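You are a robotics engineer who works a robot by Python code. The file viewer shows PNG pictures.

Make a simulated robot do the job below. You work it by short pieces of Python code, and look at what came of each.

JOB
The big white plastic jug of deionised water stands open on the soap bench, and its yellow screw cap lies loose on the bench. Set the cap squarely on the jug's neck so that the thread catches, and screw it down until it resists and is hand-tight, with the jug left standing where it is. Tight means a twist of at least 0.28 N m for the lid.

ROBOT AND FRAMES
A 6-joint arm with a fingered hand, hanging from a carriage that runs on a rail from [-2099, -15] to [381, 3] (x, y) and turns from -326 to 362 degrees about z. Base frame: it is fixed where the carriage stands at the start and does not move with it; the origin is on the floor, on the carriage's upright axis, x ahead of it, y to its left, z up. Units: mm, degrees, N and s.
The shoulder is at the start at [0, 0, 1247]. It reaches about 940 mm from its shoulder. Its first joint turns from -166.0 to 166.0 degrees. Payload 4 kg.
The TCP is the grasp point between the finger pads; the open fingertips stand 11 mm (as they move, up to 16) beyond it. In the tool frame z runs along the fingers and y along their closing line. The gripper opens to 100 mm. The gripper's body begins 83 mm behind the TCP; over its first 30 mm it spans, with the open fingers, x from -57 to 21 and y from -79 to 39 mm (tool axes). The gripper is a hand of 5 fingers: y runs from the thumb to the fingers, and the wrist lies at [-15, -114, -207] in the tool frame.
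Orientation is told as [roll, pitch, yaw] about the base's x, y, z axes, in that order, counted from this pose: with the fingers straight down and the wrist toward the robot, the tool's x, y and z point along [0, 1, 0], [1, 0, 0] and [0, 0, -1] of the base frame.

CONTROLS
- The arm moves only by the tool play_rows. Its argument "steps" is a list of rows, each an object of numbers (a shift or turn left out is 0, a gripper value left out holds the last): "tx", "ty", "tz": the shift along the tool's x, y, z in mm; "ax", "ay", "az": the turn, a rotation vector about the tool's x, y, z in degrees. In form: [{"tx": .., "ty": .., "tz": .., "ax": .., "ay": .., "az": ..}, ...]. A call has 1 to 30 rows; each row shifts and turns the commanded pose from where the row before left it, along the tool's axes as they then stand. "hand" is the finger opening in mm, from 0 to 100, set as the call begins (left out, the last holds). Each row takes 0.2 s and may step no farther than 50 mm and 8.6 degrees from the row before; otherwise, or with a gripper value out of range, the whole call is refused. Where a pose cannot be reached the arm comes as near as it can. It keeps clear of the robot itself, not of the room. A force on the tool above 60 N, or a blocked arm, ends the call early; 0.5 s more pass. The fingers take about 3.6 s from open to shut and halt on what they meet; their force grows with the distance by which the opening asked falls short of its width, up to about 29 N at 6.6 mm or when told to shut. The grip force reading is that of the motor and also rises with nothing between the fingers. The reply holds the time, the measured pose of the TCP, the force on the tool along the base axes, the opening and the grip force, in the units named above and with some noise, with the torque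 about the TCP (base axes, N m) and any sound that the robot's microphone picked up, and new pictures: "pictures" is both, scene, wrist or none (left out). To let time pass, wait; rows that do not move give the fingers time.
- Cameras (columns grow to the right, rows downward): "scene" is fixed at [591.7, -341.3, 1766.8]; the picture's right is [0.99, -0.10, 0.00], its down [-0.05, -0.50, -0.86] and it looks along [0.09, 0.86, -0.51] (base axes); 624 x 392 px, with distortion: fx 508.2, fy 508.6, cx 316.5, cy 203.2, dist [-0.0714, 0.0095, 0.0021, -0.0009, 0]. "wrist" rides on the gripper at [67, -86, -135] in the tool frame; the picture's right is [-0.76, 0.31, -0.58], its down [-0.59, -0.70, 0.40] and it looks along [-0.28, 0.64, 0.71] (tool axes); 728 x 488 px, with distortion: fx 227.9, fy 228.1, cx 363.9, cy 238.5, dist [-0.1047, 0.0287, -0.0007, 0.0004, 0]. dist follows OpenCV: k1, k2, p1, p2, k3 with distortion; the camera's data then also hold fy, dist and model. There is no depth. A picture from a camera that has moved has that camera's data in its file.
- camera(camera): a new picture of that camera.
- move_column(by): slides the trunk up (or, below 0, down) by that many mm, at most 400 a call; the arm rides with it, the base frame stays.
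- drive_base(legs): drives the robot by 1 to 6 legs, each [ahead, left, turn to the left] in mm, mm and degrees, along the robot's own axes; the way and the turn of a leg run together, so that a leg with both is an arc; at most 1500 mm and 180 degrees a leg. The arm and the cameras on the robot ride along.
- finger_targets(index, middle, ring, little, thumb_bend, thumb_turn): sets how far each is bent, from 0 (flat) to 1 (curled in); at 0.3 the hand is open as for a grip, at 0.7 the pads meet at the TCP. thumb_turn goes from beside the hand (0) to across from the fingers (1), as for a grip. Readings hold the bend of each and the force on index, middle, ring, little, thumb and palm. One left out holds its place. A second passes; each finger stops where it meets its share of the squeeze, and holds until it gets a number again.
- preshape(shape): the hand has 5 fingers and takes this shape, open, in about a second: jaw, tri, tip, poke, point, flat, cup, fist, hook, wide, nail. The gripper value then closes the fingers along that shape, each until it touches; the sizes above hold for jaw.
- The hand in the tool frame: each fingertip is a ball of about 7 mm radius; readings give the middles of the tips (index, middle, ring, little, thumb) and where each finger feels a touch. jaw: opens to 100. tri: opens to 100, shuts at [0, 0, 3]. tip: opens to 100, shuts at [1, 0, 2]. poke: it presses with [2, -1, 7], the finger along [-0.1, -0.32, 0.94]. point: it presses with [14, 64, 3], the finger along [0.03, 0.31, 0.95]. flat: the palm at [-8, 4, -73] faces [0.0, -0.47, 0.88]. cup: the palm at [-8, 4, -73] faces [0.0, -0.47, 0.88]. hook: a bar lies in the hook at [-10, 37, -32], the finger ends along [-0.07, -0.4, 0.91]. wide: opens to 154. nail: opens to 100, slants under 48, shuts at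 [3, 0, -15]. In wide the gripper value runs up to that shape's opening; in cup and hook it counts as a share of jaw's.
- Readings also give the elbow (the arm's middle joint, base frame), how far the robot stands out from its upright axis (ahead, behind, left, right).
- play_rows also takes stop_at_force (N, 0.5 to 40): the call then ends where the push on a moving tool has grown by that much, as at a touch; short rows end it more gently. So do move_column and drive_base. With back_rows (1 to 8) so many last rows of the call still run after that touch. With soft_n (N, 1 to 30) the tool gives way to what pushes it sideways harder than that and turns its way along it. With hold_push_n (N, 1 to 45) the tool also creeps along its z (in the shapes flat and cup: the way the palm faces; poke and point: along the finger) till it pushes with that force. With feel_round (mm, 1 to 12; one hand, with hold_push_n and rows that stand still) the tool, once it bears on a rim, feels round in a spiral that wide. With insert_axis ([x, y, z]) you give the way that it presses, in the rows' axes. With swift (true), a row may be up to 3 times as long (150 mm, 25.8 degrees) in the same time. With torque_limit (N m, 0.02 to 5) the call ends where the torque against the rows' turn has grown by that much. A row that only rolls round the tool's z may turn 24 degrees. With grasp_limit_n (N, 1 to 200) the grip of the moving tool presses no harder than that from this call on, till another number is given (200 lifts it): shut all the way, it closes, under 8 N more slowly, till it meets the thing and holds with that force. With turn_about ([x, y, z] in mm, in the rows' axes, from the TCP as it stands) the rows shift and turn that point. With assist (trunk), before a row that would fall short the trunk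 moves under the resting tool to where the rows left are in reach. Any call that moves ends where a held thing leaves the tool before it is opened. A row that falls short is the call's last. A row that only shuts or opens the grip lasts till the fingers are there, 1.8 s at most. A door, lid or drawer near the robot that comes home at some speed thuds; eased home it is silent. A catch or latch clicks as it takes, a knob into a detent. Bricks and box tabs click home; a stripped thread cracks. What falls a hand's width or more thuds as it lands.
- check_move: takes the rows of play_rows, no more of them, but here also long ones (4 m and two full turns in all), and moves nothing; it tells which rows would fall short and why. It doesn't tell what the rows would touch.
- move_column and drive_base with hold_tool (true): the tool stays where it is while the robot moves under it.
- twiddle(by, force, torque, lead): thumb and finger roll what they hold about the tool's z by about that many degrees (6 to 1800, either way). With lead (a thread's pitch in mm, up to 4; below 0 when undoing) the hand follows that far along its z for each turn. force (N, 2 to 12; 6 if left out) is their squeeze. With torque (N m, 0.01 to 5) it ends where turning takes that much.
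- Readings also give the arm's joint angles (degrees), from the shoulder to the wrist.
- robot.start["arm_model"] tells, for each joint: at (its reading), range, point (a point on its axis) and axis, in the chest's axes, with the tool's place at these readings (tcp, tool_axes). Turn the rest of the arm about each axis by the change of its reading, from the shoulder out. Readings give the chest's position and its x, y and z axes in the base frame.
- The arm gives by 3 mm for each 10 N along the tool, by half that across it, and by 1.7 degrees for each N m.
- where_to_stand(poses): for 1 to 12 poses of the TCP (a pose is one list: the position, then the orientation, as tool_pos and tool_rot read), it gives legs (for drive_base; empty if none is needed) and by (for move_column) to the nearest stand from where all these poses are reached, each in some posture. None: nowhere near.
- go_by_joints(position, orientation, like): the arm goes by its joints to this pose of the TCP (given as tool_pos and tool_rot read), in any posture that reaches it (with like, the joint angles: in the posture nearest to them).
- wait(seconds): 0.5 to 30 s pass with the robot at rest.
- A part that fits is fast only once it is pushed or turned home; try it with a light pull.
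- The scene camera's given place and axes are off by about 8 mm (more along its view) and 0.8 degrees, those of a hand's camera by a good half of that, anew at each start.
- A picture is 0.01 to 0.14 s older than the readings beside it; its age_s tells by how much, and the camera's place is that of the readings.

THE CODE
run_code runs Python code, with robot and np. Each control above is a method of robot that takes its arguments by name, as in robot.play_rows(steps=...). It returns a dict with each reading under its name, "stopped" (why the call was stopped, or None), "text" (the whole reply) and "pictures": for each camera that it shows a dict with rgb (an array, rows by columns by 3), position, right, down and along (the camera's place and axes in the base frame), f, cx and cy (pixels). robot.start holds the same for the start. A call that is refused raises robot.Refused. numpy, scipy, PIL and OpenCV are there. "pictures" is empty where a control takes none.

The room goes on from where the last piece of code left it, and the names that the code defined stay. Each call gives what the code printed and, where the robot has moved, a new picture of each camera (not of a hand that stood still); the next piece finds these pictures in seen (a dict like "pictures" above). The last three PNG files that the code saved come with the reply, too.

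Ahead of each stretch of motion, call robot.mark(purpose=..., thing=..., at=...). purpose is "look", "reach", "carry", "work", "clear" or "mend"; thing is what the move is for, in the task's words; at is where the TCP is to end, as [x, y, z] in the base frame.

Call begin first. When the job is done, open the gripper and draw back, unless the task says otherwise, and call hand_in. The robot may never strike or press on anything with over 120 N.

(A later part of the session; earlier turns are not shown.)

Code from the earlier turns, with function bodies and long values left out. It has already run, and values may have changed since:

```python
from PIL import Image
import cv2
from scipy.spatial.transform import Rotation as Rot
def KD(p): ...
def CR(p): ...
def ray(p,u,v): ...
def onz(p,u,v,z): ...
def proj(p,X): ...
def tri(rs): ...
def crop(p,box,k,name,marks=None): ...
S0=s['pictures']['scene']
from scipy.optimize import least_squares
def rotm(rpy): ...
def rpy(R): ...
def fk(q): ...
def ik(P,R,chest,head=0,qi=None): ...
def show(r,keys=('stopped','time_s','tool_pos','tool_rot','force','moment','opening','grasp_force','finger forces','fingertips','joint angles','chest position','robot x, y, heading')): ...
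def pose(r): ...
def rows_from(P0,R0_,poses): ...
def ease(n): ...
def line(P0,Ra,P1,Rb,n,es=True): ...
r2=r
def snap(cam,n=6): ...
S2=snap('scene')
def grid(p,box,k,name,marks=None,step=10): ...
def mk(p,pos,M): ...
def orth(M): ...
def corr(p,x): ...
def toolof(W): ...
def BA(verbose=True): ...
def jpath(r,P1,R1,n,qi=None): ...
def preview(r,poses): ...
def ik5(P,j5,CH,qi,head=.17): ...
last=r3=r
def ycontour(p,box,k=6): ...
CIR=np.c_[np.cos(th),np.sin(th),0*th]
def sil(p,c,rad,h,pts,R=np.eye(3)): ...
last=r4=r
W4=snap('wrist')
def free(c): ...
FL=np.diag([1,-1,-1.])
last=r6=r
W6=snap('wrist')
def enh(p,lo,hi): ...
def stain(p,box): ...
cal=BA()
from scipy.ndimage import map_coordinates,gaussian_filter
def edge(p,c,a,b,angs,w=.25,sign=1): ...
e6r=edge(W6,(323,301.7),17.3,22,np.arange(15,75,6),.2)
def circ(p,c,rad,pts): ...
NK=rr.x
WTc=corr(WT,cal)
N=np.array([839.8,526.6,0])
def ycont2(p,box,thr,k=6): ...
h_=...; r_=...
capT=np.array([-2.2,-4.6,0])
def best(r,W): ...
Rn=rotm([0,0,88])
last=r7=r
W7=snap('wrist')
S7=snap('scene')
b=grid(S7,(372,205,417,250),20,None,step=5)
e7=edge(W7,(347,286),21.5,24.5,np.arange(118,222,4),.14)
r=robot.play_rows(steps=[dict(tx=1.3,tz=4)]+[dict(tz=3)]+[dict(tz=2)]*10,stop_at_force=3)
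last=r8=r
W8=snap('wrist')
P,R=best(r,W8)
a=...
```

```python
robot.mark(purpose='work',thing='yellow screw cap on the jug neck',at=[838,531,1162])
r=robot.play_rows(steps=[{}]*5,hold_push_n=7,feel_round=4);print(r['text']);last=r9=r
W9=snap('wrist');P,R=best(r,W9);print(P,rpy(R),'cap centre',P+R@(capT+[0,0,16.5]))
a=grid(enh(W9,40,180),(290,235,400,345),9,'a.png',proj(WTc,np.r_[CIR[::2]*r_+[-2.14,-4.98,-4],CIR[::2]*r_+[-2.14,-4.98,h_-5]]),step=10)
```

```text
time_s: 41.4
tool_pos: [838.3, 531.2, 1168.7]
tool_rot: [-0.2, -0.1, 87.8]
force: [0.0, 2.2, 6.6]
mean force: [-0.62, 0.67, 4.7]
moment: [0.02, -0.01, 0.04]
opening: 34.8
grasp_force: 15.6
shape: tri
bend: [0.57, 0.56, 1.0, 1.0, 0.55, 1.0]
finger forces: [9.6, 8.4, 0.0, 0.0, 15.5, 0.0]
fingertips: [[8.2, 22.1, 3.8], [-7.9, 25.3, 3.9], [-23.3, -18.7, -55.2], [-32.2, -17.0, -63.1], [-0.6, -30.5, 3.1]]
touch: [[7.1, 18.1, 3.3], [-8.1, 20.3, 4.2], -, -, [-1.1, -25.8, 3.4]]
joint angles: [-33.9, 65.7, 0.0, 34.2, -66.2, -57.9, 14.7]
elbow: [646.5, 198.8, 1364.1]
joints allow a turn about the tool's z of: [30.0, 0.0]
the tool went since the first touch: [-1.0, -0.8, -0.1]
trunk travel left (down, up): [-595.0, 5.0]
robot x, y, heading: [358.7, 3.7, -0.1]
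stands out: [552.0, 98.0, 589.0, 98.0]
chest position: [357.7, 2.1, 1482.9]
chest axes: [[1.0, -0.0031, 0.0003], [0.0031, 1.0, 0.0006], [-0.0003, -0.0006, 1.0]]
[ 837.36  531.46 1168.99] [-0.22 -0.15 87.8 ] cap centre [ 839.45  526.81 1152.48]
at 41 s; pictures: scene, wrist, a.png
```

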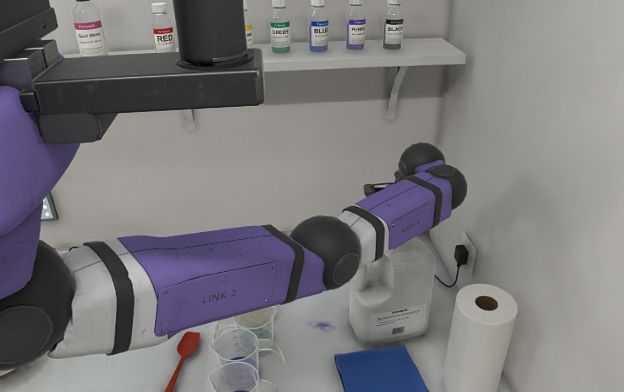

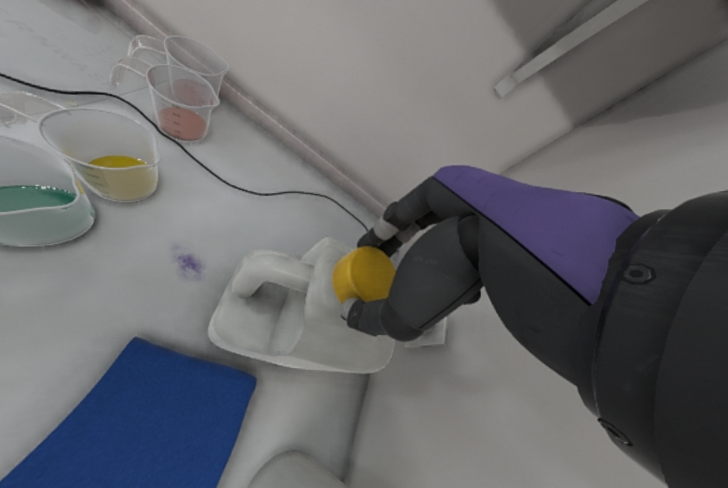

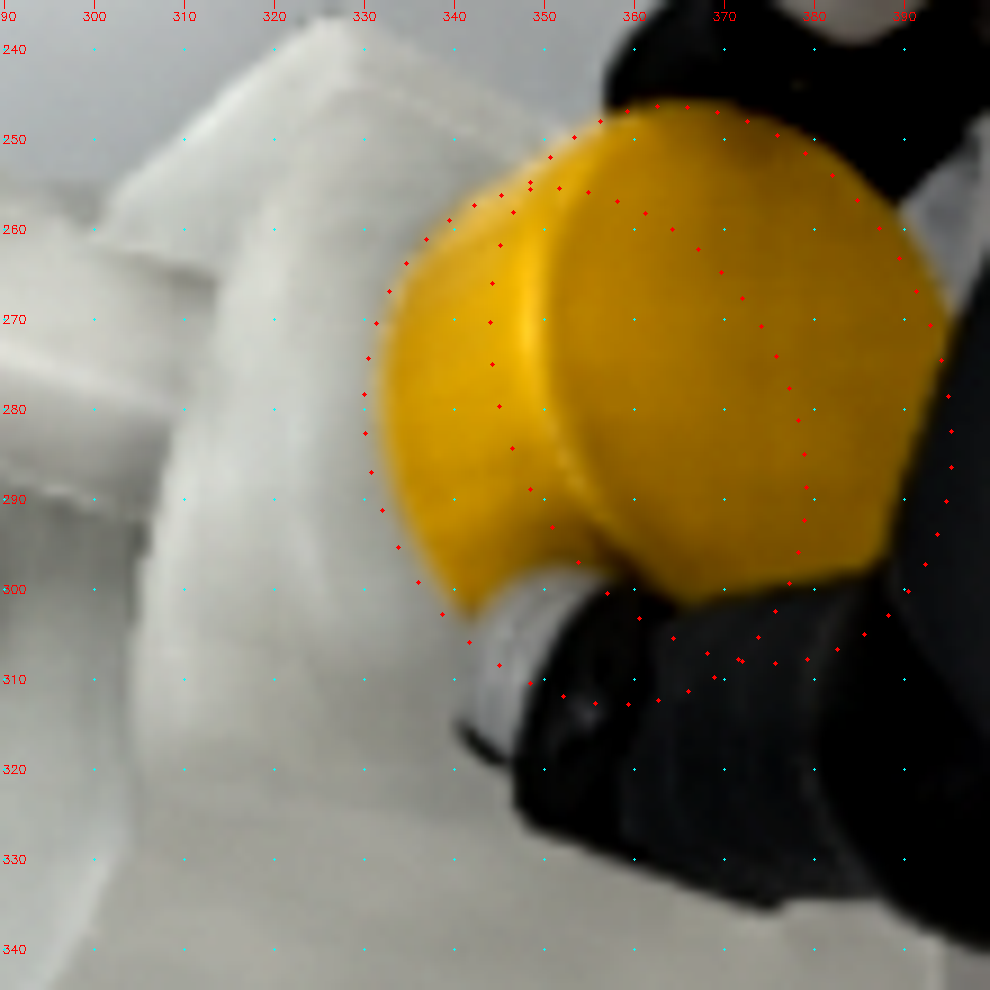

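```python
S9=snap('scene',10)
a=grid(enh(S9,50,200),(372,222,417,262),20,None,step=5);b=grid(enh(S2,120,200),(372,222,417,262),20,None,np.concatenate([proj(corr(S0,cal),CIR[45::3]*22+NK[:3]-[0,0,d]) for d in (0,10,20)]),step=5)
Image.fromarray(np.hstack([a,b])).save('a.png')
for W in (W8,W9):
    c=free(ycont2(W,(320,230,405,320),.5))
    b=least_squares(lambda x:sil(WTc,np.r_[x[:2],-5],r_,h_,c,Rot.from_rotvec([x[2],x[3],0],degrees=True).as_matrix()@FL),[0,-4,0,0.],loss='soft_l1');print('  tilt',b.x,b.fun.std())
print(cv2.phaseCorrelate(S2['rgb'][290:345,365:432].mean(2),S9['rgb'][290:345,365:432].mean(2)))
a=least_squares(lambda x:circ(corr(W6,cal),NK[:3]-[0,0,x[0]],NK[3],e6r[[0,1,2,3,4,6,7]]),[15.]);print('neck inner length',a.x,a.fun)
```

```text
tilt [-2.68 -4.6  -0.15  0.97] 0.15244251309325413
  tilt [-3.32 -3.94 -1.39  0.77] 0.16237071594196908
((-0.04165102419599265, -0.020420527277522638), 0.9912789823486176)
neck inner length [11.68] [-0.17 -0.02 -0.04  0.12 -0.02  0.09  0.2 ]
at 41 s; pictures: a.png
```

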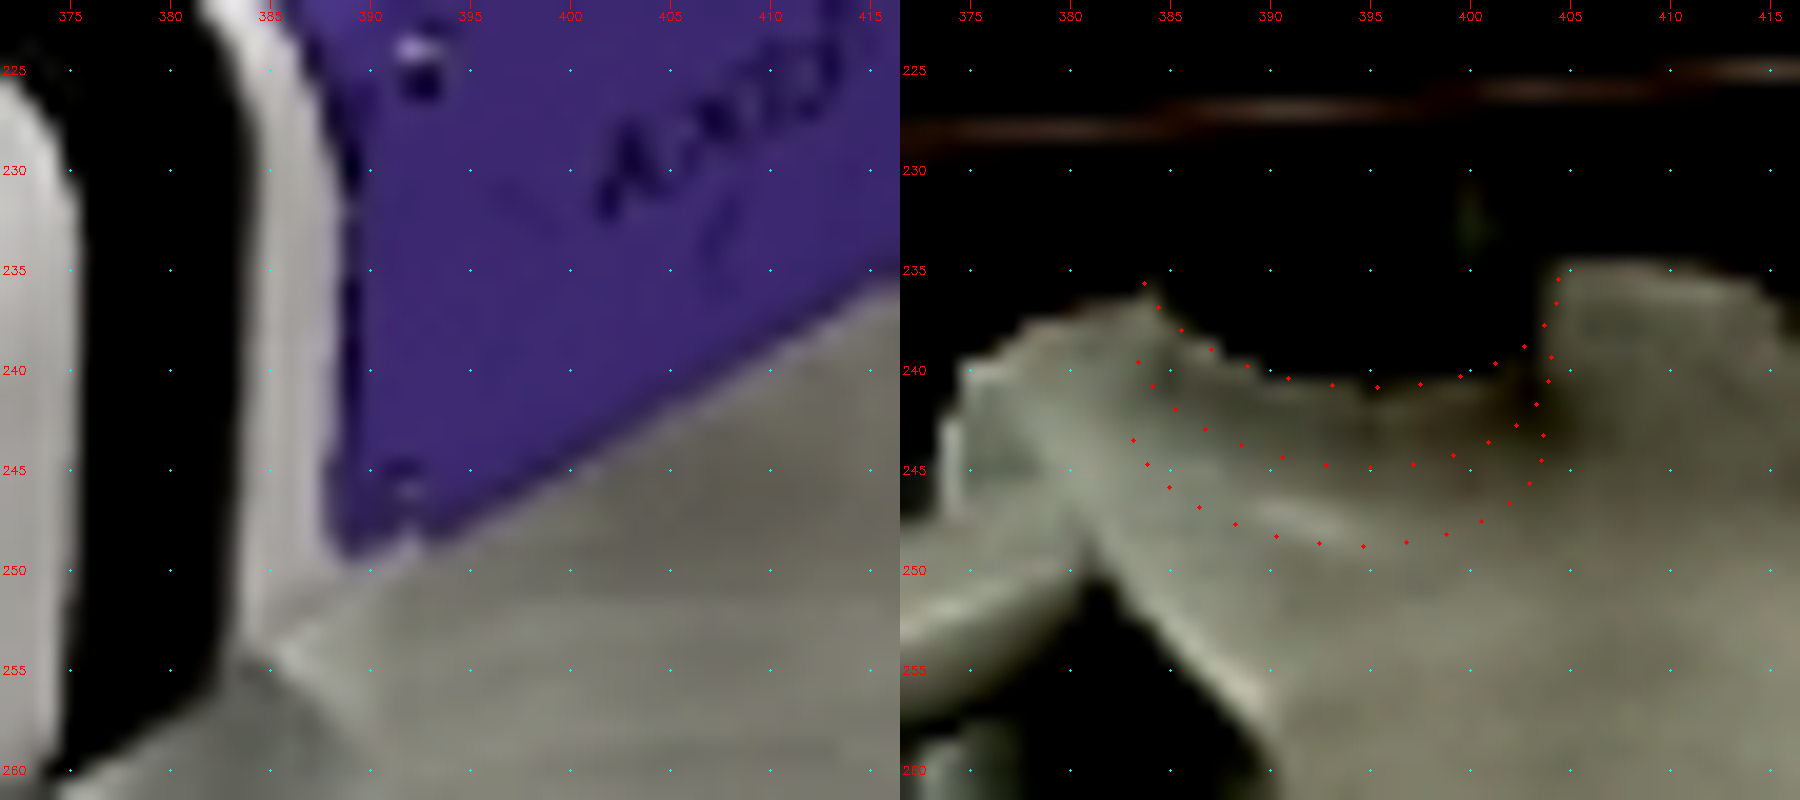

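```python
def yawplan(r,y1,piv,dq=9.,dy=7.):
    P,R=pose(r);y0=r['tool_rot'][2];C=P+R@piv;CH=np.array(r['chest position']);q=np.array(r['joint angles'])
    ys=np.linspace(y0,y1,60);Q=[]
    for y in ys:
        Ry=rotm([0,0,y]);q,e,_=ik(C-Ry@piv,Ry,CH,head=.17,qi=q);assert e<.5,(y,e);Q.append(q)
    c=np.r_[0,np.cumsum(np.maximum(np.abs(np.diff(Q,axis=0)).max(1)/dq,np.abs(np.diff(ys))/dy))]
    n=int(np.ceil(c[-1]));yy=np.interp(np.linspace(0,c[-1],n+1),c,ys)
    return [dict(az=float(-d)) for d in np.diff(yy)]
piv=np.array([-2.8,-4.3,0])
rows=yawplan(last,2,piv);print(len(rows),[round(x['az'],1) for x in rows])
try: print(robot.check_move(steps=rows,turn_about=piv.tolist())['text'])
except Exception as e: print(e);print(robot.check_move(steps=rows)['text'])
```

```text
20 [6.6, 7.0, 7.0, 7.0, 5.1, 3.2, 2.2, 1.5, 1.2, 1.0, 1.1, 1.3, 1.8, 2.5, 3.7, 5.7, 7.0, 7.0, 7.0, 7.0]
every row is in reach
fingertips at the last pose, as now bent (base frame): [[865.0, 537.0, 1162.0], [869.0, 521.0, 1162.0], [825.0, 505.0, 1221.0], [828.0, 496.0, 1229.0], [813.0, 526.0, 1163.0]]
at 41 s; pictures: scene, wrist
```

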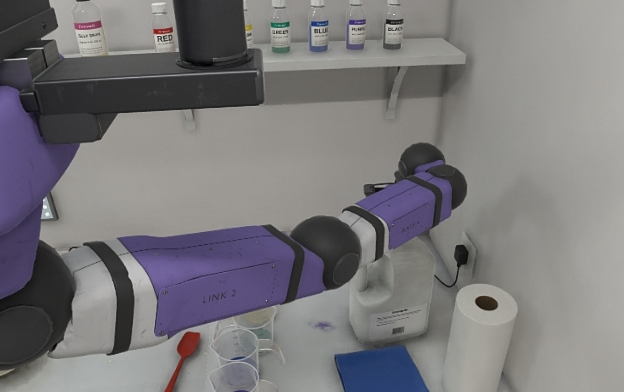

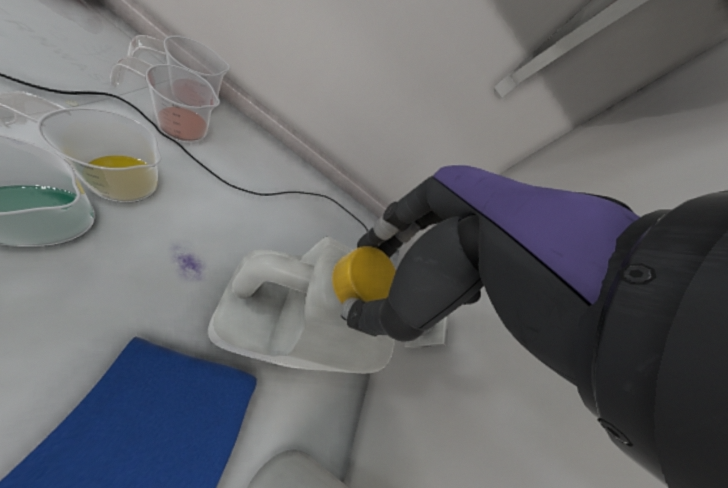

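```python
robot.mark(purpose='work',thing='yellow screw cap',at=[844,529,1168])
r=robot.play_rows(steps=rows,turn_about=piv.tolist(),hold_push_n=5,torque_limit=0.25);print(r['text']);last=r10=r
def look(r):
    W=snap('wrist');S=snap('scene',8);P,R=best(r,W);print('tool',P,rpy(R))
    c=free(ycont2(W,(320,230,405,320),.5))
    b=least_squares(lambda x:sil(WTc,np.r_[x[:2],-5],r_,h_,c,Rot.from_rotvec([x[2],x[3],0],degrees=True).as_matrix()@FL),[0,-4,0,0.],loss='soft_l1');print('cap in tool',b.x,b.fun.std(),'base',P+R@np.r_[b.x[:2],-5])
    print('jug shift px',cv2.phaseCorrelate(S2['rgb'][300:345,365:432].mean(2),S['rgb'][300:345,365:432].mean(2)))
    a=grid(enh(W,20,190),(300,230,410,340),8,None,proj(WTc,np.r_[CIR[::2]*r_+[-2.14,-4.98,-4],CIR[::2]*r_+[-2.14,-4.98,h_-5]]),step=10)
    b=grid(enh(S,30,200),(367,205,422,260),16,None,proj(corr(S0,cal),CIR[::3]*NK[3]+NK[:3]),step=5)
    Image.fromarray(np.hstack([a,b])).save('a.png');return W,S
W10,S10=look(r)
```

```text
time_s: 45.9
tool_pos: [843.8, 531.1, 1168.5]
tool_rot: [0.1, -0.3, 2.4]
force: [-0.3, 3.0, 3.8]
moment: [0.02, -0.05, 0.07]
opening: 35.4
grasp_force: 16.4
shape: tri
bend: [0.57, 0.56, 1.0, 1.0, 0.55, 1.0]
finger forces: [9.6, 7.8, 0.0, 0.0, 16.7, 0.1]
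fingertips: [[8.4, 22.0, 3.4], [-9.4, 24.3, 2.5], [-23.3, -18.7, -55.2], [-32.2, -17.0, -63.1], [1.5, -30.2, 3.3]]
touch: [[6.9, 18.3, 4.0], [-7.9, 20.0, 3.4], -, -, [0.4, -25.6, 3.3]]
joint angles: [-60.8, 64.5, 0.0, 37.0, 73.2, -57.5, -18.2]
elbow: [529.0, 308.2, 1356.7]
joints allow a turn about the tool's z of: [10.0, -30.0]
trunk travel left (down, up): [-595.0, 5.0]
robot x, y, heading: [358.7, 3.7, -0.1]
stands out: [545.0, 96.0, 610.0, 96.0]
chest position: [357.7, 2.2, 1482.8]
chest axes: [[1.0, -0.003, 0.0003], [0.003, 1.0, 0.0006], [-0.0003, -0.0006, 1.0]]
tool [ 843.8   530.96 1168.2 ] [ 0.09 -0.31  2.42]
cap in tool [-2.28 -4.23 -1.7   0.24] 0.15134762676552552 base [ 839.64  528.49 1173.17]
jug shift px ((-0.24584612470464862, 0.6453446614298741), 0.9681837515311308)
at 46 s; pictures: scene, wrist, a.png
```

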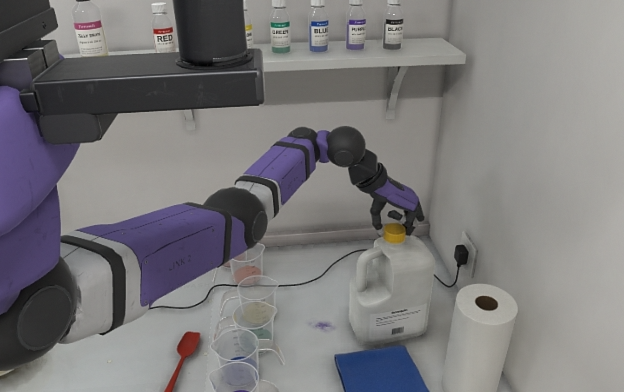

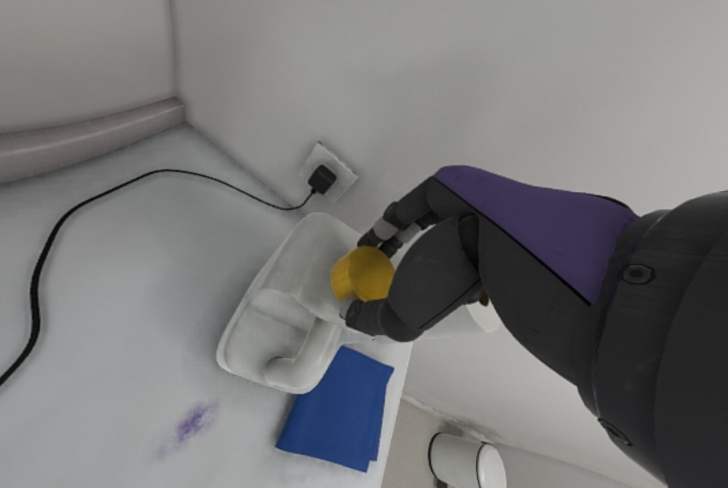

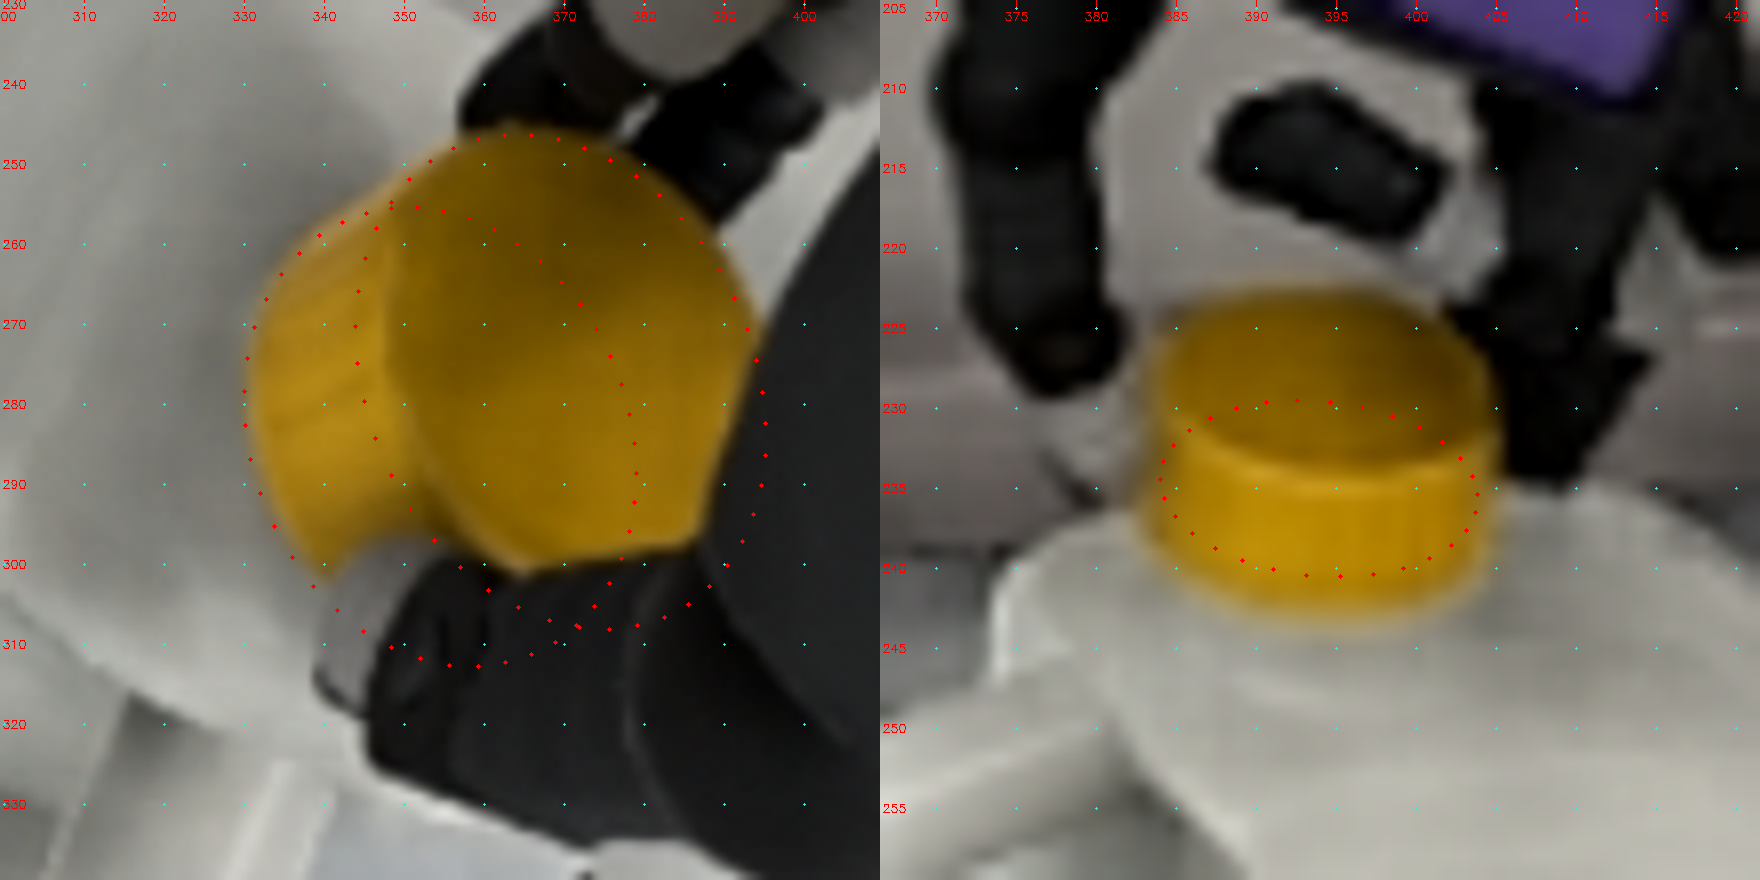

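```python
def shift(A,B,box):
    f=lambda p:(lambda g:(g-gaussian_filter(g,3)).astype(np.float32))(np.log(p['rgb'].astype(float).mean(2)+5))[box[1]:box[3],box[0]:box[2]]
    try:
        cc,M=cv2.findTransformECC(f(A),f(B),np.eye(2,3,dtype=np.float32),cv2.MOTION_TRANSLATION,(3,100,1e-5),None,3);return M[:,2].round(2).tolist(),round(cc,2)
    except Exception as e: return None
B={'label':(370,305,426,338),'handle':(352,252,385,295),'right':(424,262,440,320),'roll':(465,288,510,320),'cloth':(328,350,360,380),'plug':(450,240,480,275)}
for n,b in B.items(): print(n,shift(S2,S9,b),shift(S2,S10,b))
a=grid(S2,(340,215,450,355),7,None);b=grid(S10,(340,215,450,355),7,None)
Image.fromarray(np.hstack([a,b])).save('a.png')
cS=ycont2(S10,(375,215,415,250),.5)
rr=least_squares(lambda x:sil(corr(S0,cal),np.r_[x[0],527,x[1]],x[2],x[3],cS),[840,1173,23,21.5],loss='soft_l1');print(rr.x,rr.fun.std())
```

```text
label ([0.029999999329447746, 0.019999999552965164], 1.0) ([-0.46000000834465027, 0.23000000417232513], 0.97)
handle None ([0.17000000178813934, -0.6700000166893005], 0.53)
right ([0.05000000074505806, 0.009999999776482582], 0.99) ([-0.3100000023841858, -0.25], 0.99)
roll ([-0.019999999552965164, 0.019999999552965164], 1.0) ([-0.0, -0.009999999776482582], 1.0)
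cloth ([0.009999999776482582, 0.05999999865889549], 1.0) ([0.0, -0.009999999776482582], 1.0)
plug ([0.0, 0.0], 1.0) ([0.019999999552965164, 0.029999999329447746], 1.0)
[ 839.65 1174.83   21.97   22.29] 0.1807514122511639
at 46 s; pictures: a.png
```

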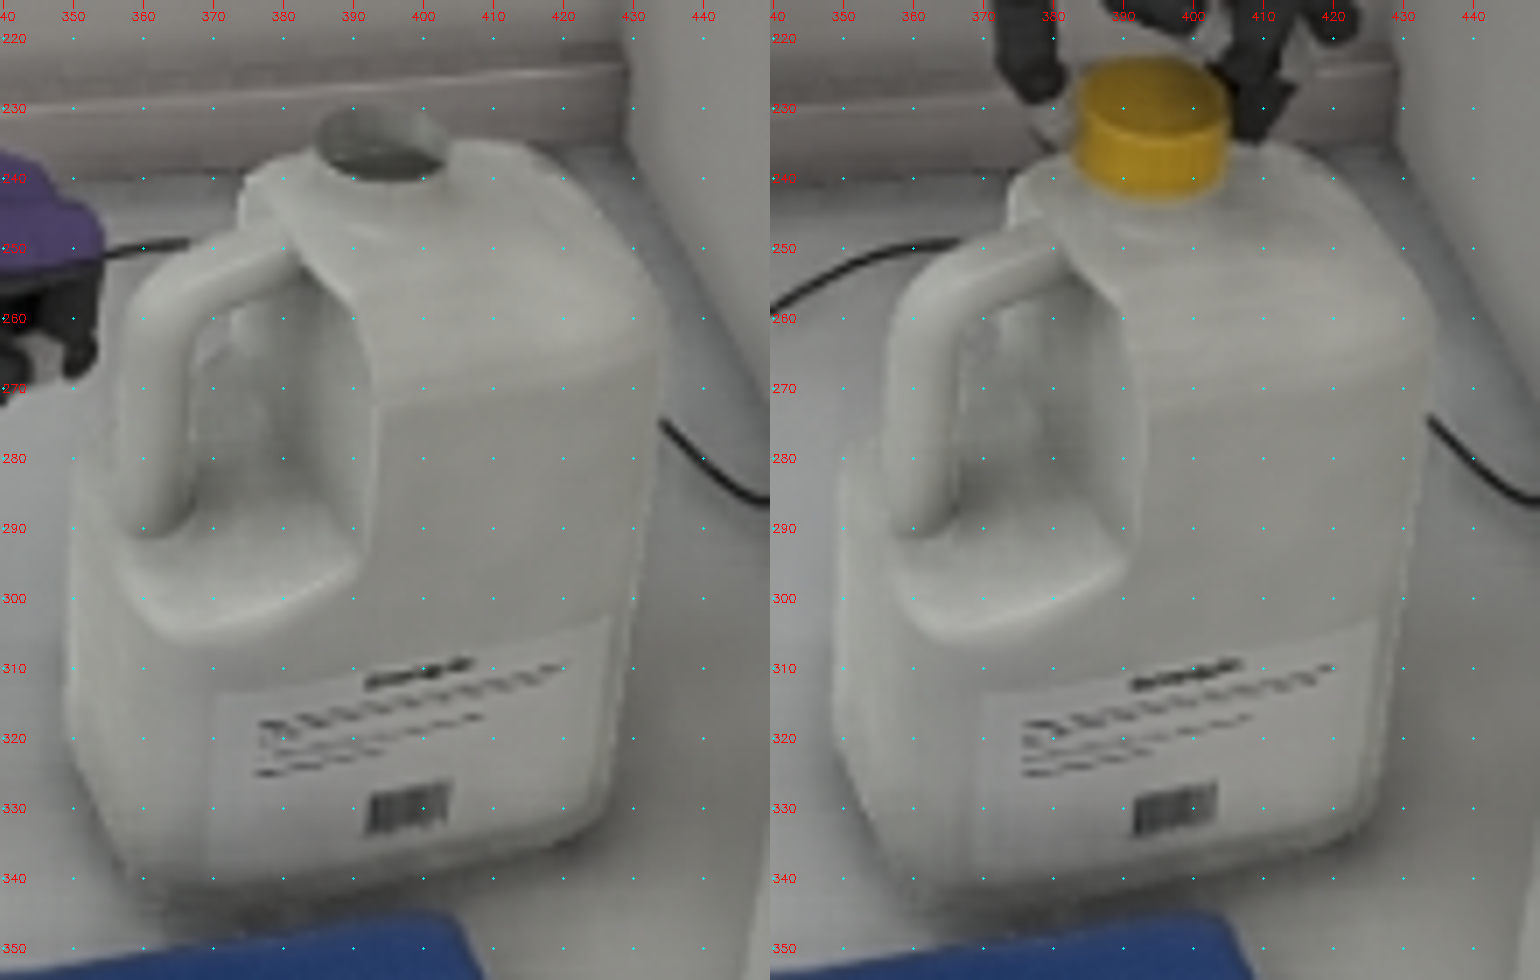

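```python
robot.mark(purpose='work',thing='yellow screw cap',at=[837,532,1167])
rows=[{}]+yawplan(last,89,piv,dq=13,dy=11)
r=robot.play_rows(steps=rows,turn_about=piv.tolist(),hand=62);print(r['text']);last=r11=r
W11,S11=look(r)
for n,b in B.items(): print(n,shift(S2,S11,b))
```

```text
time_s: 51.4
tool_pos: [835.1, 528.8, 1164.3]
tool_rot: [0.0, 0.2, 88.8]
force: [0.0, -1.2, -0.6]
moment: [0.0, -0.02, 0.03]
opening: 62.4
grasp_force: 0.2
shape: tri
bend: [0.45, 0.46, 0.93, 0.96, 0.45, 1.0]
finger forces: [0.0, 0.1, 0.0, 0.0, 0.0, 0.0]
fingertips: [[9.5, 38.7, 4.3], [-9.4, 38.6, 4.5], [-22.5, -15.4, -41.1], [-33.5, -15.9, -49.2], [0.2, -38.5, 3.0]]
joint angles: [-33.8, 66.1, 0.0, 32.6, -66.1, -57.5, 13.4]
elbow: [649.4, 198.6, 1368.7]
joints allow a turn about the tool's z of: [30.0, 0.0]
trunk travel left (down, up): [-595.0, 5.0]
robot x, y, heading: [358.7, 3.7, -0.1]
stands out: [553.0, 98.0, 594.0, 98.0]
chest position: [357.5, 1.8, 1482.8]
chest axes: [[1.0, -0.003, 0.0], [0.003, 1.0, 0.0], [0.0, 0.0, 1.0]]
tool [ 836.02  529.29 1163.92] [ 0.    0.22 88.78]
cap in tool [-4.45  0.3  -5.35 -0.48] 0.7248096052049715 base [ 840.47  529.52 1168.92]
jug shift px ((-0.46043762046282666, 0.6032089735404895), 0.9045077341630982)
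label ([-0.7699999809265137, 0.09000000357627869], 0.99)
handle ([-1.7699999809265137, -0.6000000238418579], 0.19)
right ([-0.4099999964237213, -0.38999998569488525], 0.97)
roll ([-0.019999999552965164, 0.029999999329447746], 1.0)
cloth ([-0.009999999776482582, 0.05999999865889549], 1.0)
plug ([0.009999999776482582, 0.029999999329447746], 1.0)
at 51 s; pictures: scene, wrist, a.png
```

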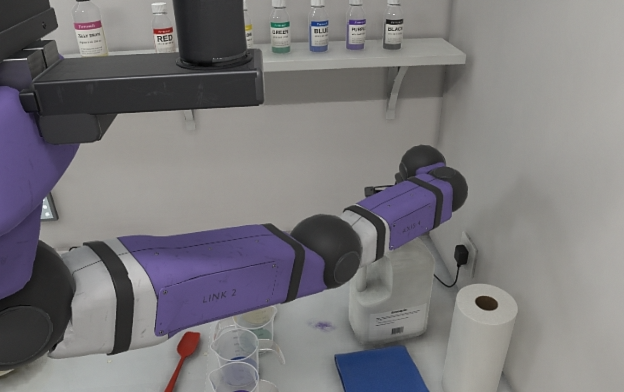

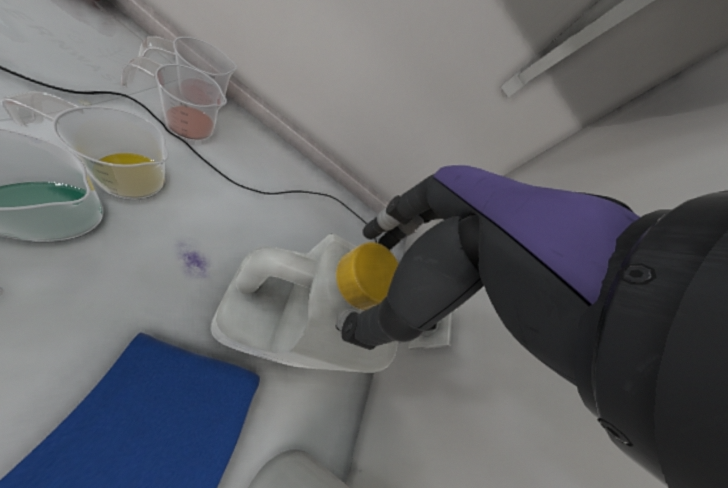

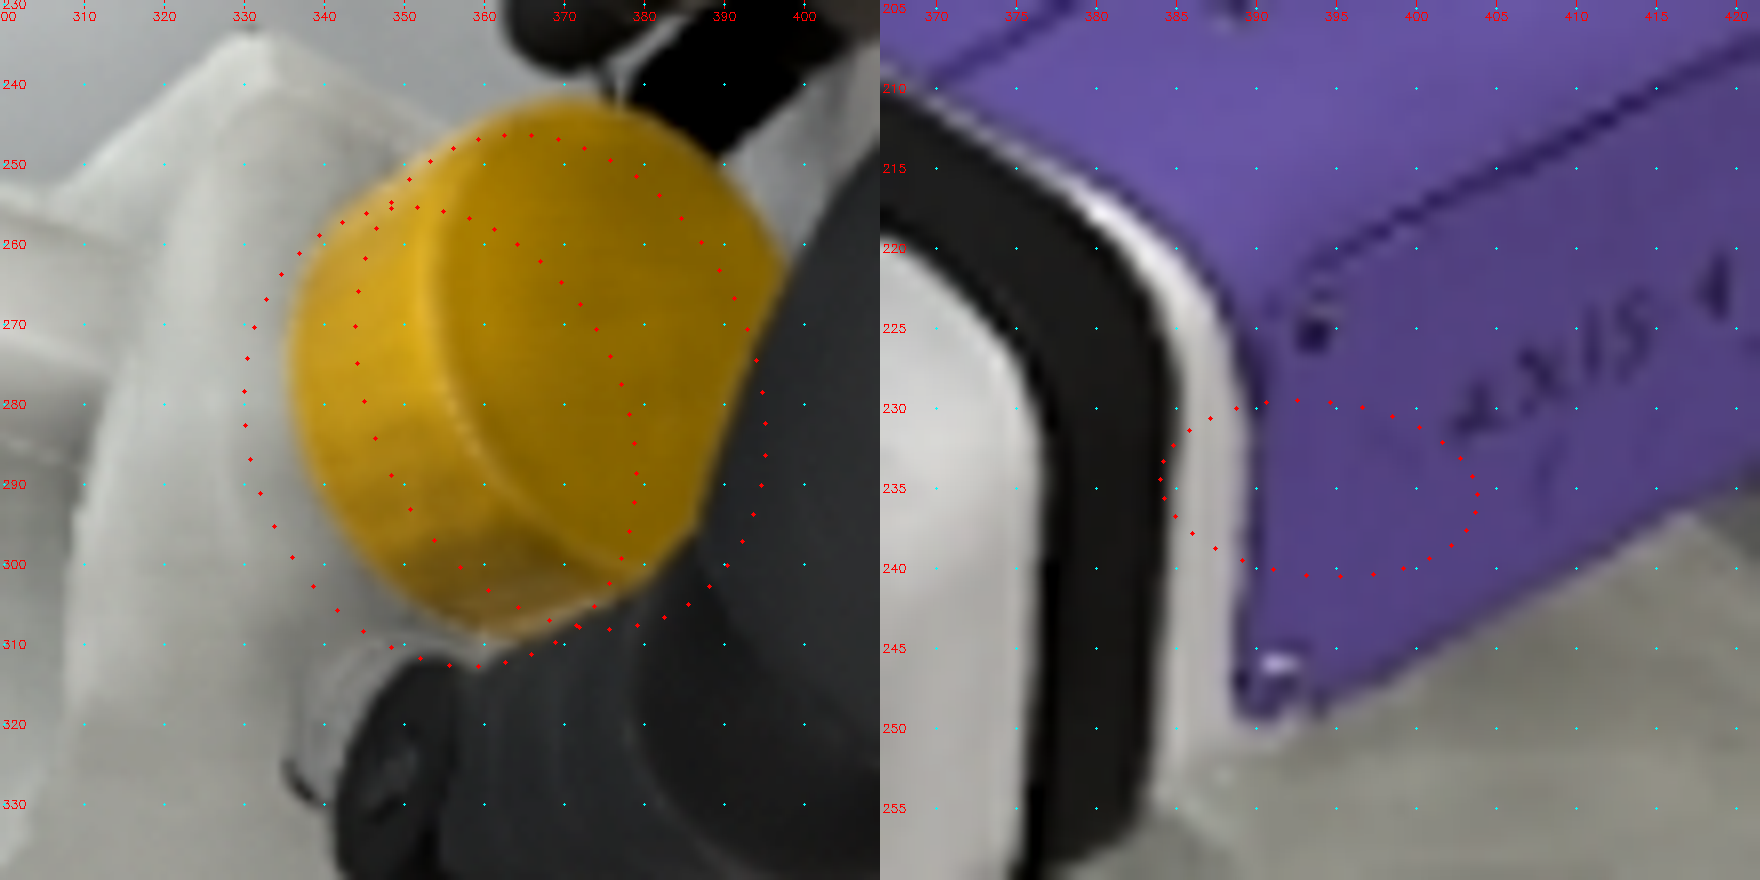

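```python
def capfree(W,r):
    c=ycont2(W,(320,225,410,325),.5);c=c[~((c[:,0]>376)&(c[:,1]>258))]
    P,R=best(r,W)
    b=least_squares(lambda x:sil(WTc,x[:3],r_,h_,c,Rot.from_rotvec([x[3],x[4],0],degrees=True).as_matrix()@FL),[0,-4,-5,0,0.],loss='soft_l1');print('cap',b.x,b.fun.std(),P+R@b.x[:3])
    b=least_squares(lambda x:sil(WTc,x[:3],r_,h_,c,FL),[0,-4,-5.],loss='soft_l1');print('level',b.x,b.fun.std(),P+R@b.x[:3]);return b.x
cx=capfree(W11,r11);capfree(W4,r4)
```

```text
cap [-3.58 -1.9  -9.35 -0.34  1.64] 0.4000158925399004 [ 839.56  527.35 1173.28]
level [-3.32 -1.68 -9.17] 0.4288988064493714 [ 839.3   527.57 1173.1 ]
cap [-1.78  0.01 -5.11  0.49 -0.15] 0.2121334359444539 [675.76 524.59 923.1 ]
level [-1.83 -0.08 -5.07] 0.21673512921367252 [675.81 524.51 923.06]
at 51 s; pictures: none, as the robot has not moved
```

```python
piv=np.array([-2.4,-4.2,0])
d=cx-np.array([-2.4,-4.2,-6.5])
r=robot.play_rows(steps=[dict(tx=float(d[0]),ty=float(d[1]),tz=float(d[2]))]+[{}]*4,hand=0,grasp_limit_n=22);show(r);last=r
robot.mark(purpose='work',thing='yellow screw cap',at=[844,530,1166])
r=robot.play_rows(steps=yawplan(last,1,piv,dq=7.5,dy=7),turn_about=piv.tolist(),hold_push_n=4,torque_limit=0.3);print(r['text']);last=r12=r
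W12,S12=look(r)
for n,b in B.items(): print(n,shift(S2,S12,b))
def capS(S):
    cS=ycont2(S,(375,215,415,252),.5)
    rr=least_squares(lambda x:sil(corr(S0,cal),np.r_[x[0],527,x[1]],x[2],x[3],cS),[840,1173,23,21.5],loss='soft_l1');print('scene cap',rr.x,rr.fun.std())
capS(S12)
```

```text
stopped None
time_s 52.9
tool_pos [838.1, 531.8, 1167.7]
tool_rot [0.0, 0.2, 88.6]
force [0.8, 0.1, 0.8]
moment [0.0, 0.03, -0.01]
opening 46.4
grasp_force 0.0
finger forces [0.0, 0.3, 0.1, 0.0, 0.0, 0.1]
fingertips [[8.6, 30.3, 4.2], [-9.1, 25.6, 4.0], [-22.5, -15.4, -41.1], [-33.5, -15.9, -49.2], [0.3, -36.0, 2.2]]
joint angles [-34.0, 66.9, 0.0, 31.3, -65.2, -57.3, 12.6]
chest position [357.5, 1.8, 1482.8]
robot x, y, heading [358.7, 3.7, -0.1]
time_s: 58.5
tool_pos: [843.8, 531.6, 1166.7]
tool_rot: [-0.2, 0.1, 0.9]
force: [0.6, 2.0, 3.5]
moment: [-0.03, 0.07, 0.05]
opening: 34.2
grasp_force: 22.1
shape: tri
bend: [0.59, 0.57, 1.0, 1.0, 0.55, 1.0]
finger forces: [11.4, 10.3, 0.0, 0.1, 21.6, 0.0]
fingertips: [[8.9, 21.3, 3.6], [-9.3, 23.4, 3.7], [-23.2, -20.3, -53.6], [-31.8, -16.9, -62.2], [0.3, -31.3, 3.5]]
touch: [[7.6, 17.1, 4.2], [-7.6, 19.1, 4.3], -, -, [-1.2, -27.2, 2.9]]
joint angles: [-60.9, 65.9, 0.0, 33.6, 72.5, -56.9, -15.5]
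elbow: [529.2, 312.0, 1366.7]
joints allow a turn about the tool's z of: [10.0, -40.0]
trunk travel left (down, up): [-595.0, 5.0]
robot x, y, heading: [358.7, 3.7, -0.1]
stands out: [544.0, 96.0, 614.0, 96.0]
chest position: [357.7, 2.2, 1482.9]
chest axes: [[1.0, -0.003, 0.0002], [0.003, 1.0, 0.0007], [-0.0002, -0.0007, 1.0]]
tool [ 844.19  531.52 1166.58] [-0.21  0.08  0.94]
cap in tool [-2.63 -4.38 -3.13 -0.33] 0.13468769601283015 base [ 839.86  528.83 1171.6 ]
jug shift px ((-0.5009387088821171, 0.5463704431209742), 0.9109930350698777)
label ([-0.7799999713897705, 0.07999999821186066], 0.99)
handle ([0.019999999552965164, -0.9200000166893005], 0.53)
right ([-0.46000000834465027, -0.4099999964237213], 0.98)
roll ([-0.009999999776482582, -0.009999999776482582], 1.0)
cloth ([0.0, 0.009999999776482582], 1.0)
plug ([0.029999999329447746, -0.0], 1.0)
scene cap [ 839.1  1174.26   22.18   22.06] 0.1689823935271626
at 58 s; pictures: scene, wrist, a.png
```

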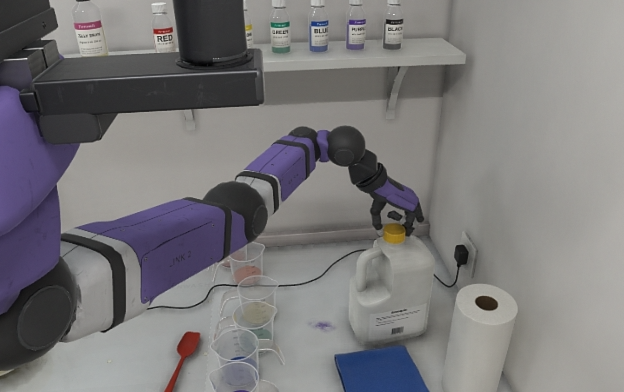

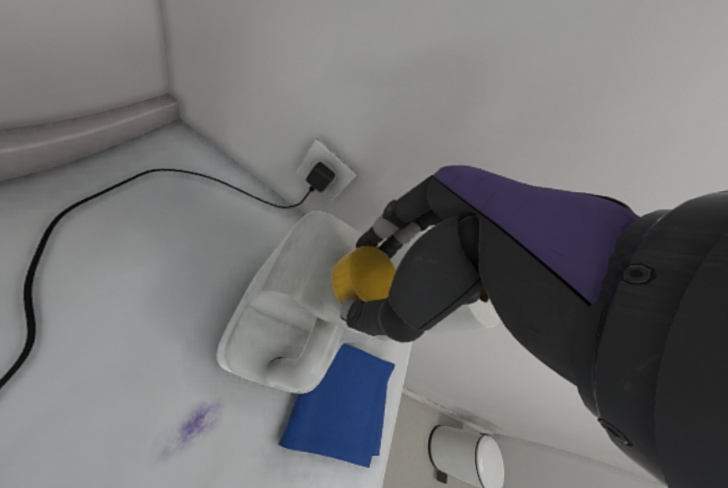

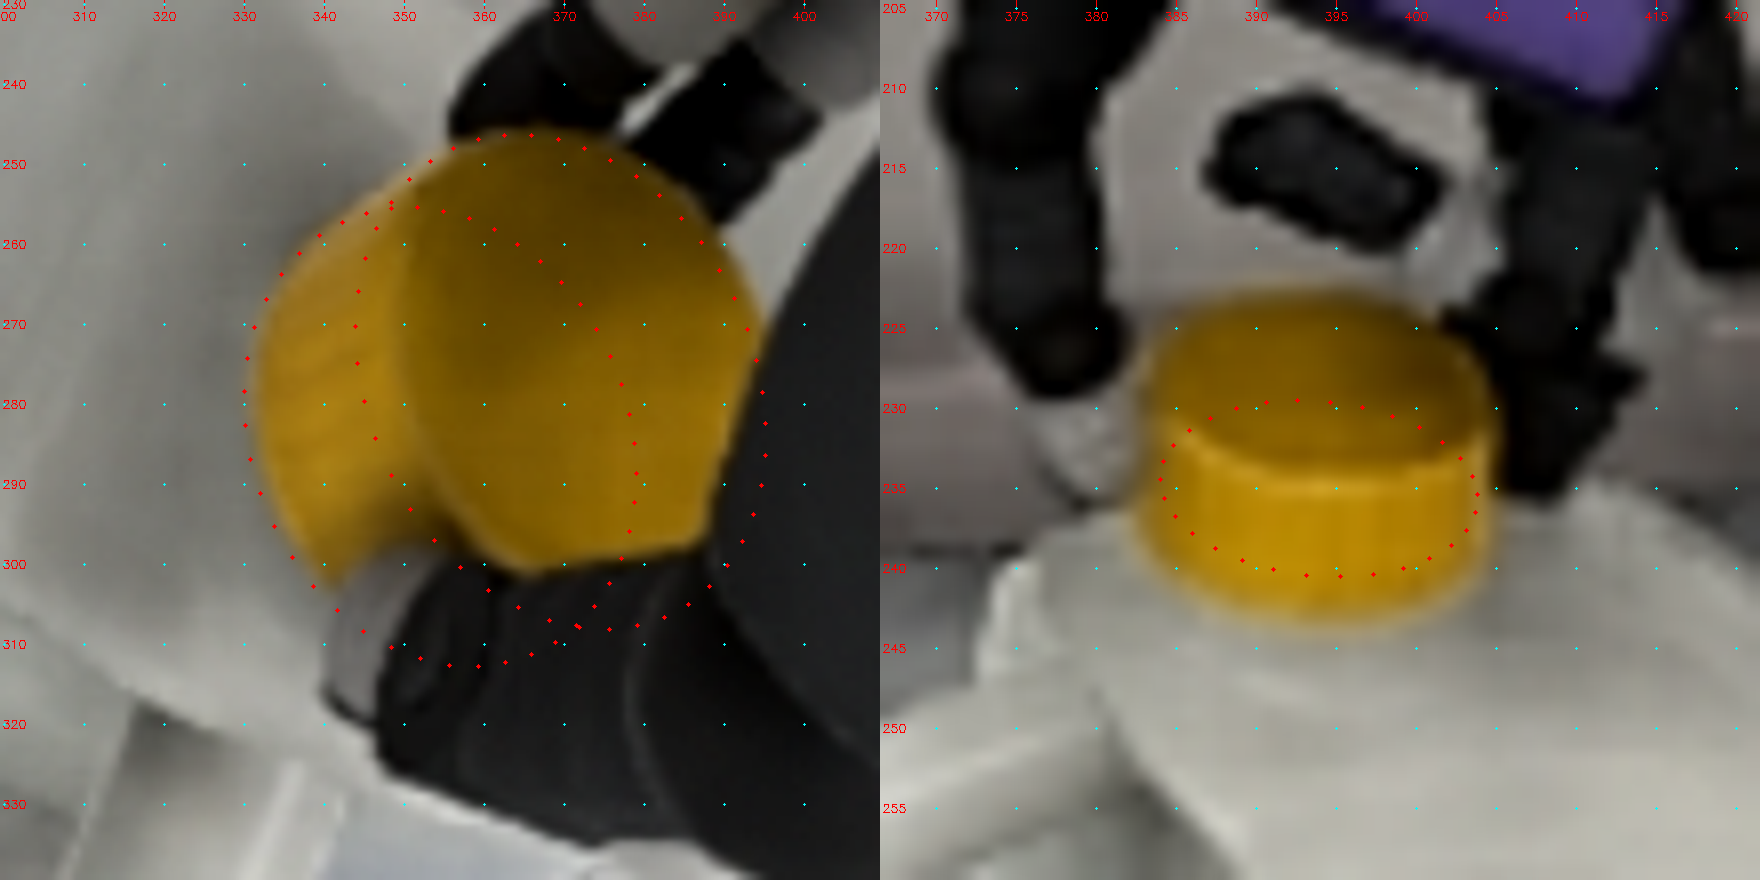

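```python
def back(y=89):
    global last
    robot.mark(purpose='work',thing='yellow screw cap',at=[837,532,round(last['tool_pos'][2])])
    rows=yawplan(last,y,piv,dq=13,dy=11)
    r=robot.play_rows(steps=[dict(tz=-2.5),{},{},{}]+rows,turn_about=piv.tolist(),hand=60);show(r,('stopped','time_s','tool_pos','tool_rot','force','moment','opening'));last=r
    return capfree(snap('wrist'),r)
def grip(cx,lim=22):
    global last
    d=cx-np.array([-2.4,-4.2,-6.0]);print('offset',d)
    assert np.abs(d).max()<6
    rows=[{}]
    if np.abs(d).max()>1.8: rows=[dict(tx=float(d[0]*.8),ty=float(d[1]*.8),tz=float(d[2]*.8))]+[{}]*8
    r=robot.play_rows(steps=rows,hand=0,grasp_limit_n=lim);show(r,('stopped','time_s','tool_pos','force','moment','opening','finger forces'));last=r
cx=back();grip(cx)
robot.mark(purpose='work',thing='yellow screw cap',at=[844,530,1165])
r=robot.play_rows(steps=yawplan(last,1,piv,dq=7.5,dy=6),turn_about=piv.tolist(),hold_push_n=4,torque_limit=0.25);print(r['text']);last=r13=r
W13,S13=look(r);print(shift(S2,S13,B['label']))
if r['tool_rot'][2]<30: capS(S13)
```

```text
stopped None
time_s 62.5
tool_pos [837.7, 530.9, 1166.0]
tool_rot [-0.4, -0.1, 89.1]
force [0.1, 0.0, 0.3]
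moment [-0.01, 0.0, -0.02]
opening 60.1
cap [-4.56 -0.1   3.68 -8.38 -3.87] 0.9163570575902096 [ 841.94  531.49 1162.42]
level [-5.5   1.99  4.03] 1.1016032675319378 [ 842.91  533.57 1162.08]
offset [-3.1   6.19 10.03]
Traceback (most recent call last):
  File "code36", line 15, in <module>
    cx=back();grip(cx)
              ~~~~^^^^
  File "code36", line 11, in grip
    assert np.abs(d).max()<6
           ^^^^^^^^^^^^^^^^^
AssertionError
at 62 s; pictures: scene, wrist
```

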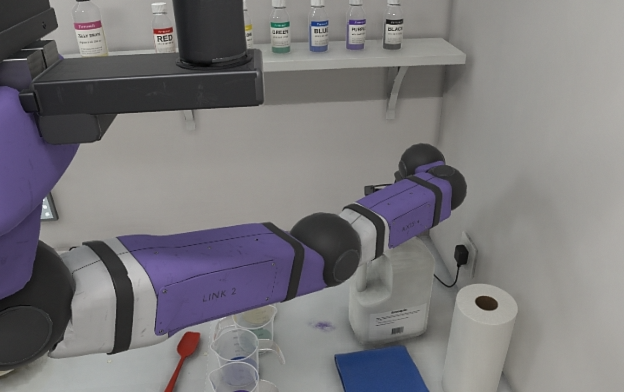

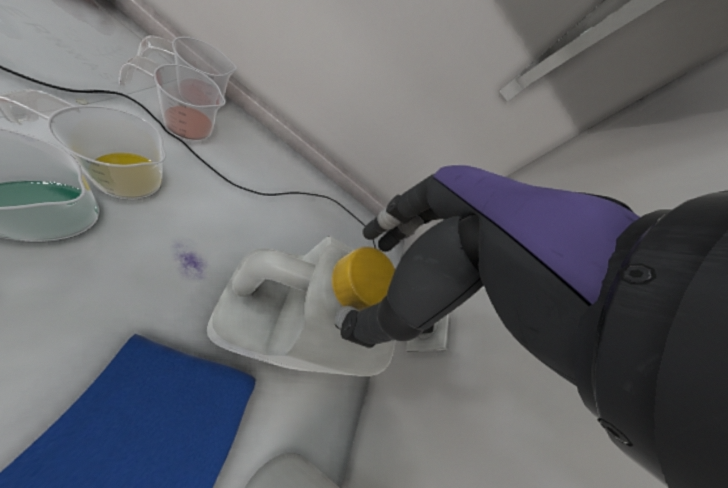

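```python
def capfree(W,r,ztop=None):
    c=ycont2(W,(320,225,410,325),.5);c=c[~((c[:,0]>376)&(c[:,1]>260))&~((c[:,0]>346)&(c[:,1]>290))]
    P,R=best(r,W);zt=P[2]-ztop
    b=least_squares(lambda x:sil(WTc,np.r_[x,zt],r_,h_,c,FL),[0,-4.],loss='soft_l1');x=np.r_[b.x,zt];print('level',x,b.fun.std(),P+R@x);return x
cx=capfree(snap('wrist'),last,1172.4);grip(cx)
robot.mark(purpose='work',thing='yellow screw cap',at=[844,530,1165])
r=robot.play_rows(steps=yawplan(last,1,piv,dq=7.5,dy=6),turn_about=piv.tolist(),hold_push_n=4,torque_limit=0.25);print(r['text']);last=r13=r
W13,S13=look(r);print(shift(S2,S13,B['label']))
if r['tool_rot'][2]<30: capS(S13)
```

```text
level [-2.78 -5.31 -6.34] 0.3812287470322693 [ 840.    526.29 1172.41]
offset [-0.38 -1.11 -0.34]
stopped None
time_s 64.6
tool_pos [837.7, 530.9, 1166.0]
force [-1.2, -0.1, 0.2]
moment [-0.02, 0.01, -0.04]
opening 35.8
finger forces [8.4, 7.5, 0.0, 0.0, 15.7, 0.0]
time_s: 69.8
tool_pos: [844.1, 534.4, 1165.0]
tool_rot: [-0.2, -0.1, 1.8]
force: [-0.9, 6.4, 3.8]
moment: [0.01, 0.07, 0.23]
opening: 34.3
grasp_force: 21.5
shape: tri
bend: [0.6, 0.56, 1.0, 1.0, 0.58, 1.0]
finger forces: [11.9, 10.2, 0.1, 0.0, 19.7, 0.0]
fingertips: [[9.1, 20.0, 4.0], [-7.7, 24.4, 2.5], [-22.8, -19.0, -54.4], [-32.2, -16.8, -62.3], [-1.9, -30.7, 2.6]]
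touch: [[7.9, 16.4, 3.7], [-7.2, 19.3, 2.9], -, -, [-2.7, -27.4, 3.1]]
joint angles: [-60.9, 65.3, 0.0, 34.6, 72.1, -57.0, -16.2]
elbow: [530.6, 310.5, 1362.3]
joints allow a turn about the tool's z of: [10.0, -30.0]
trunk travel left (down, up): [-595.0, 5.0]
robot x, y, heading: [358.7, 3.7, -0.1]
stands out: [544.0, 96.0, 614.0, 96.0]
chest position: [357.6, 2.3, 1482.8]
chest axes: [[1.0, -0.0028, 0.0001], [0.0028, 1.0, 0.0009], [-0.0001, -0.0009, 1.0]]
tool [ 843.95  533.81 1164.95] [-0.2  -0.17  1.87]
cap in tool [-4.35 -4.05 -3.38  0.64] 0.19223920334916103 base [ 840.03  529.35 1169.95]
jug shift px ((-0.500332836584171, 0.5714807379983888), 0.9176882990609865)
([-0.7599999904632568, 0.05999999865889549], 0.99)
scene cap [ 839.16 1173.43   22.21   22.09] 0.17591852360773802
at 70 s; pictures: scene, wrist, a.png
```

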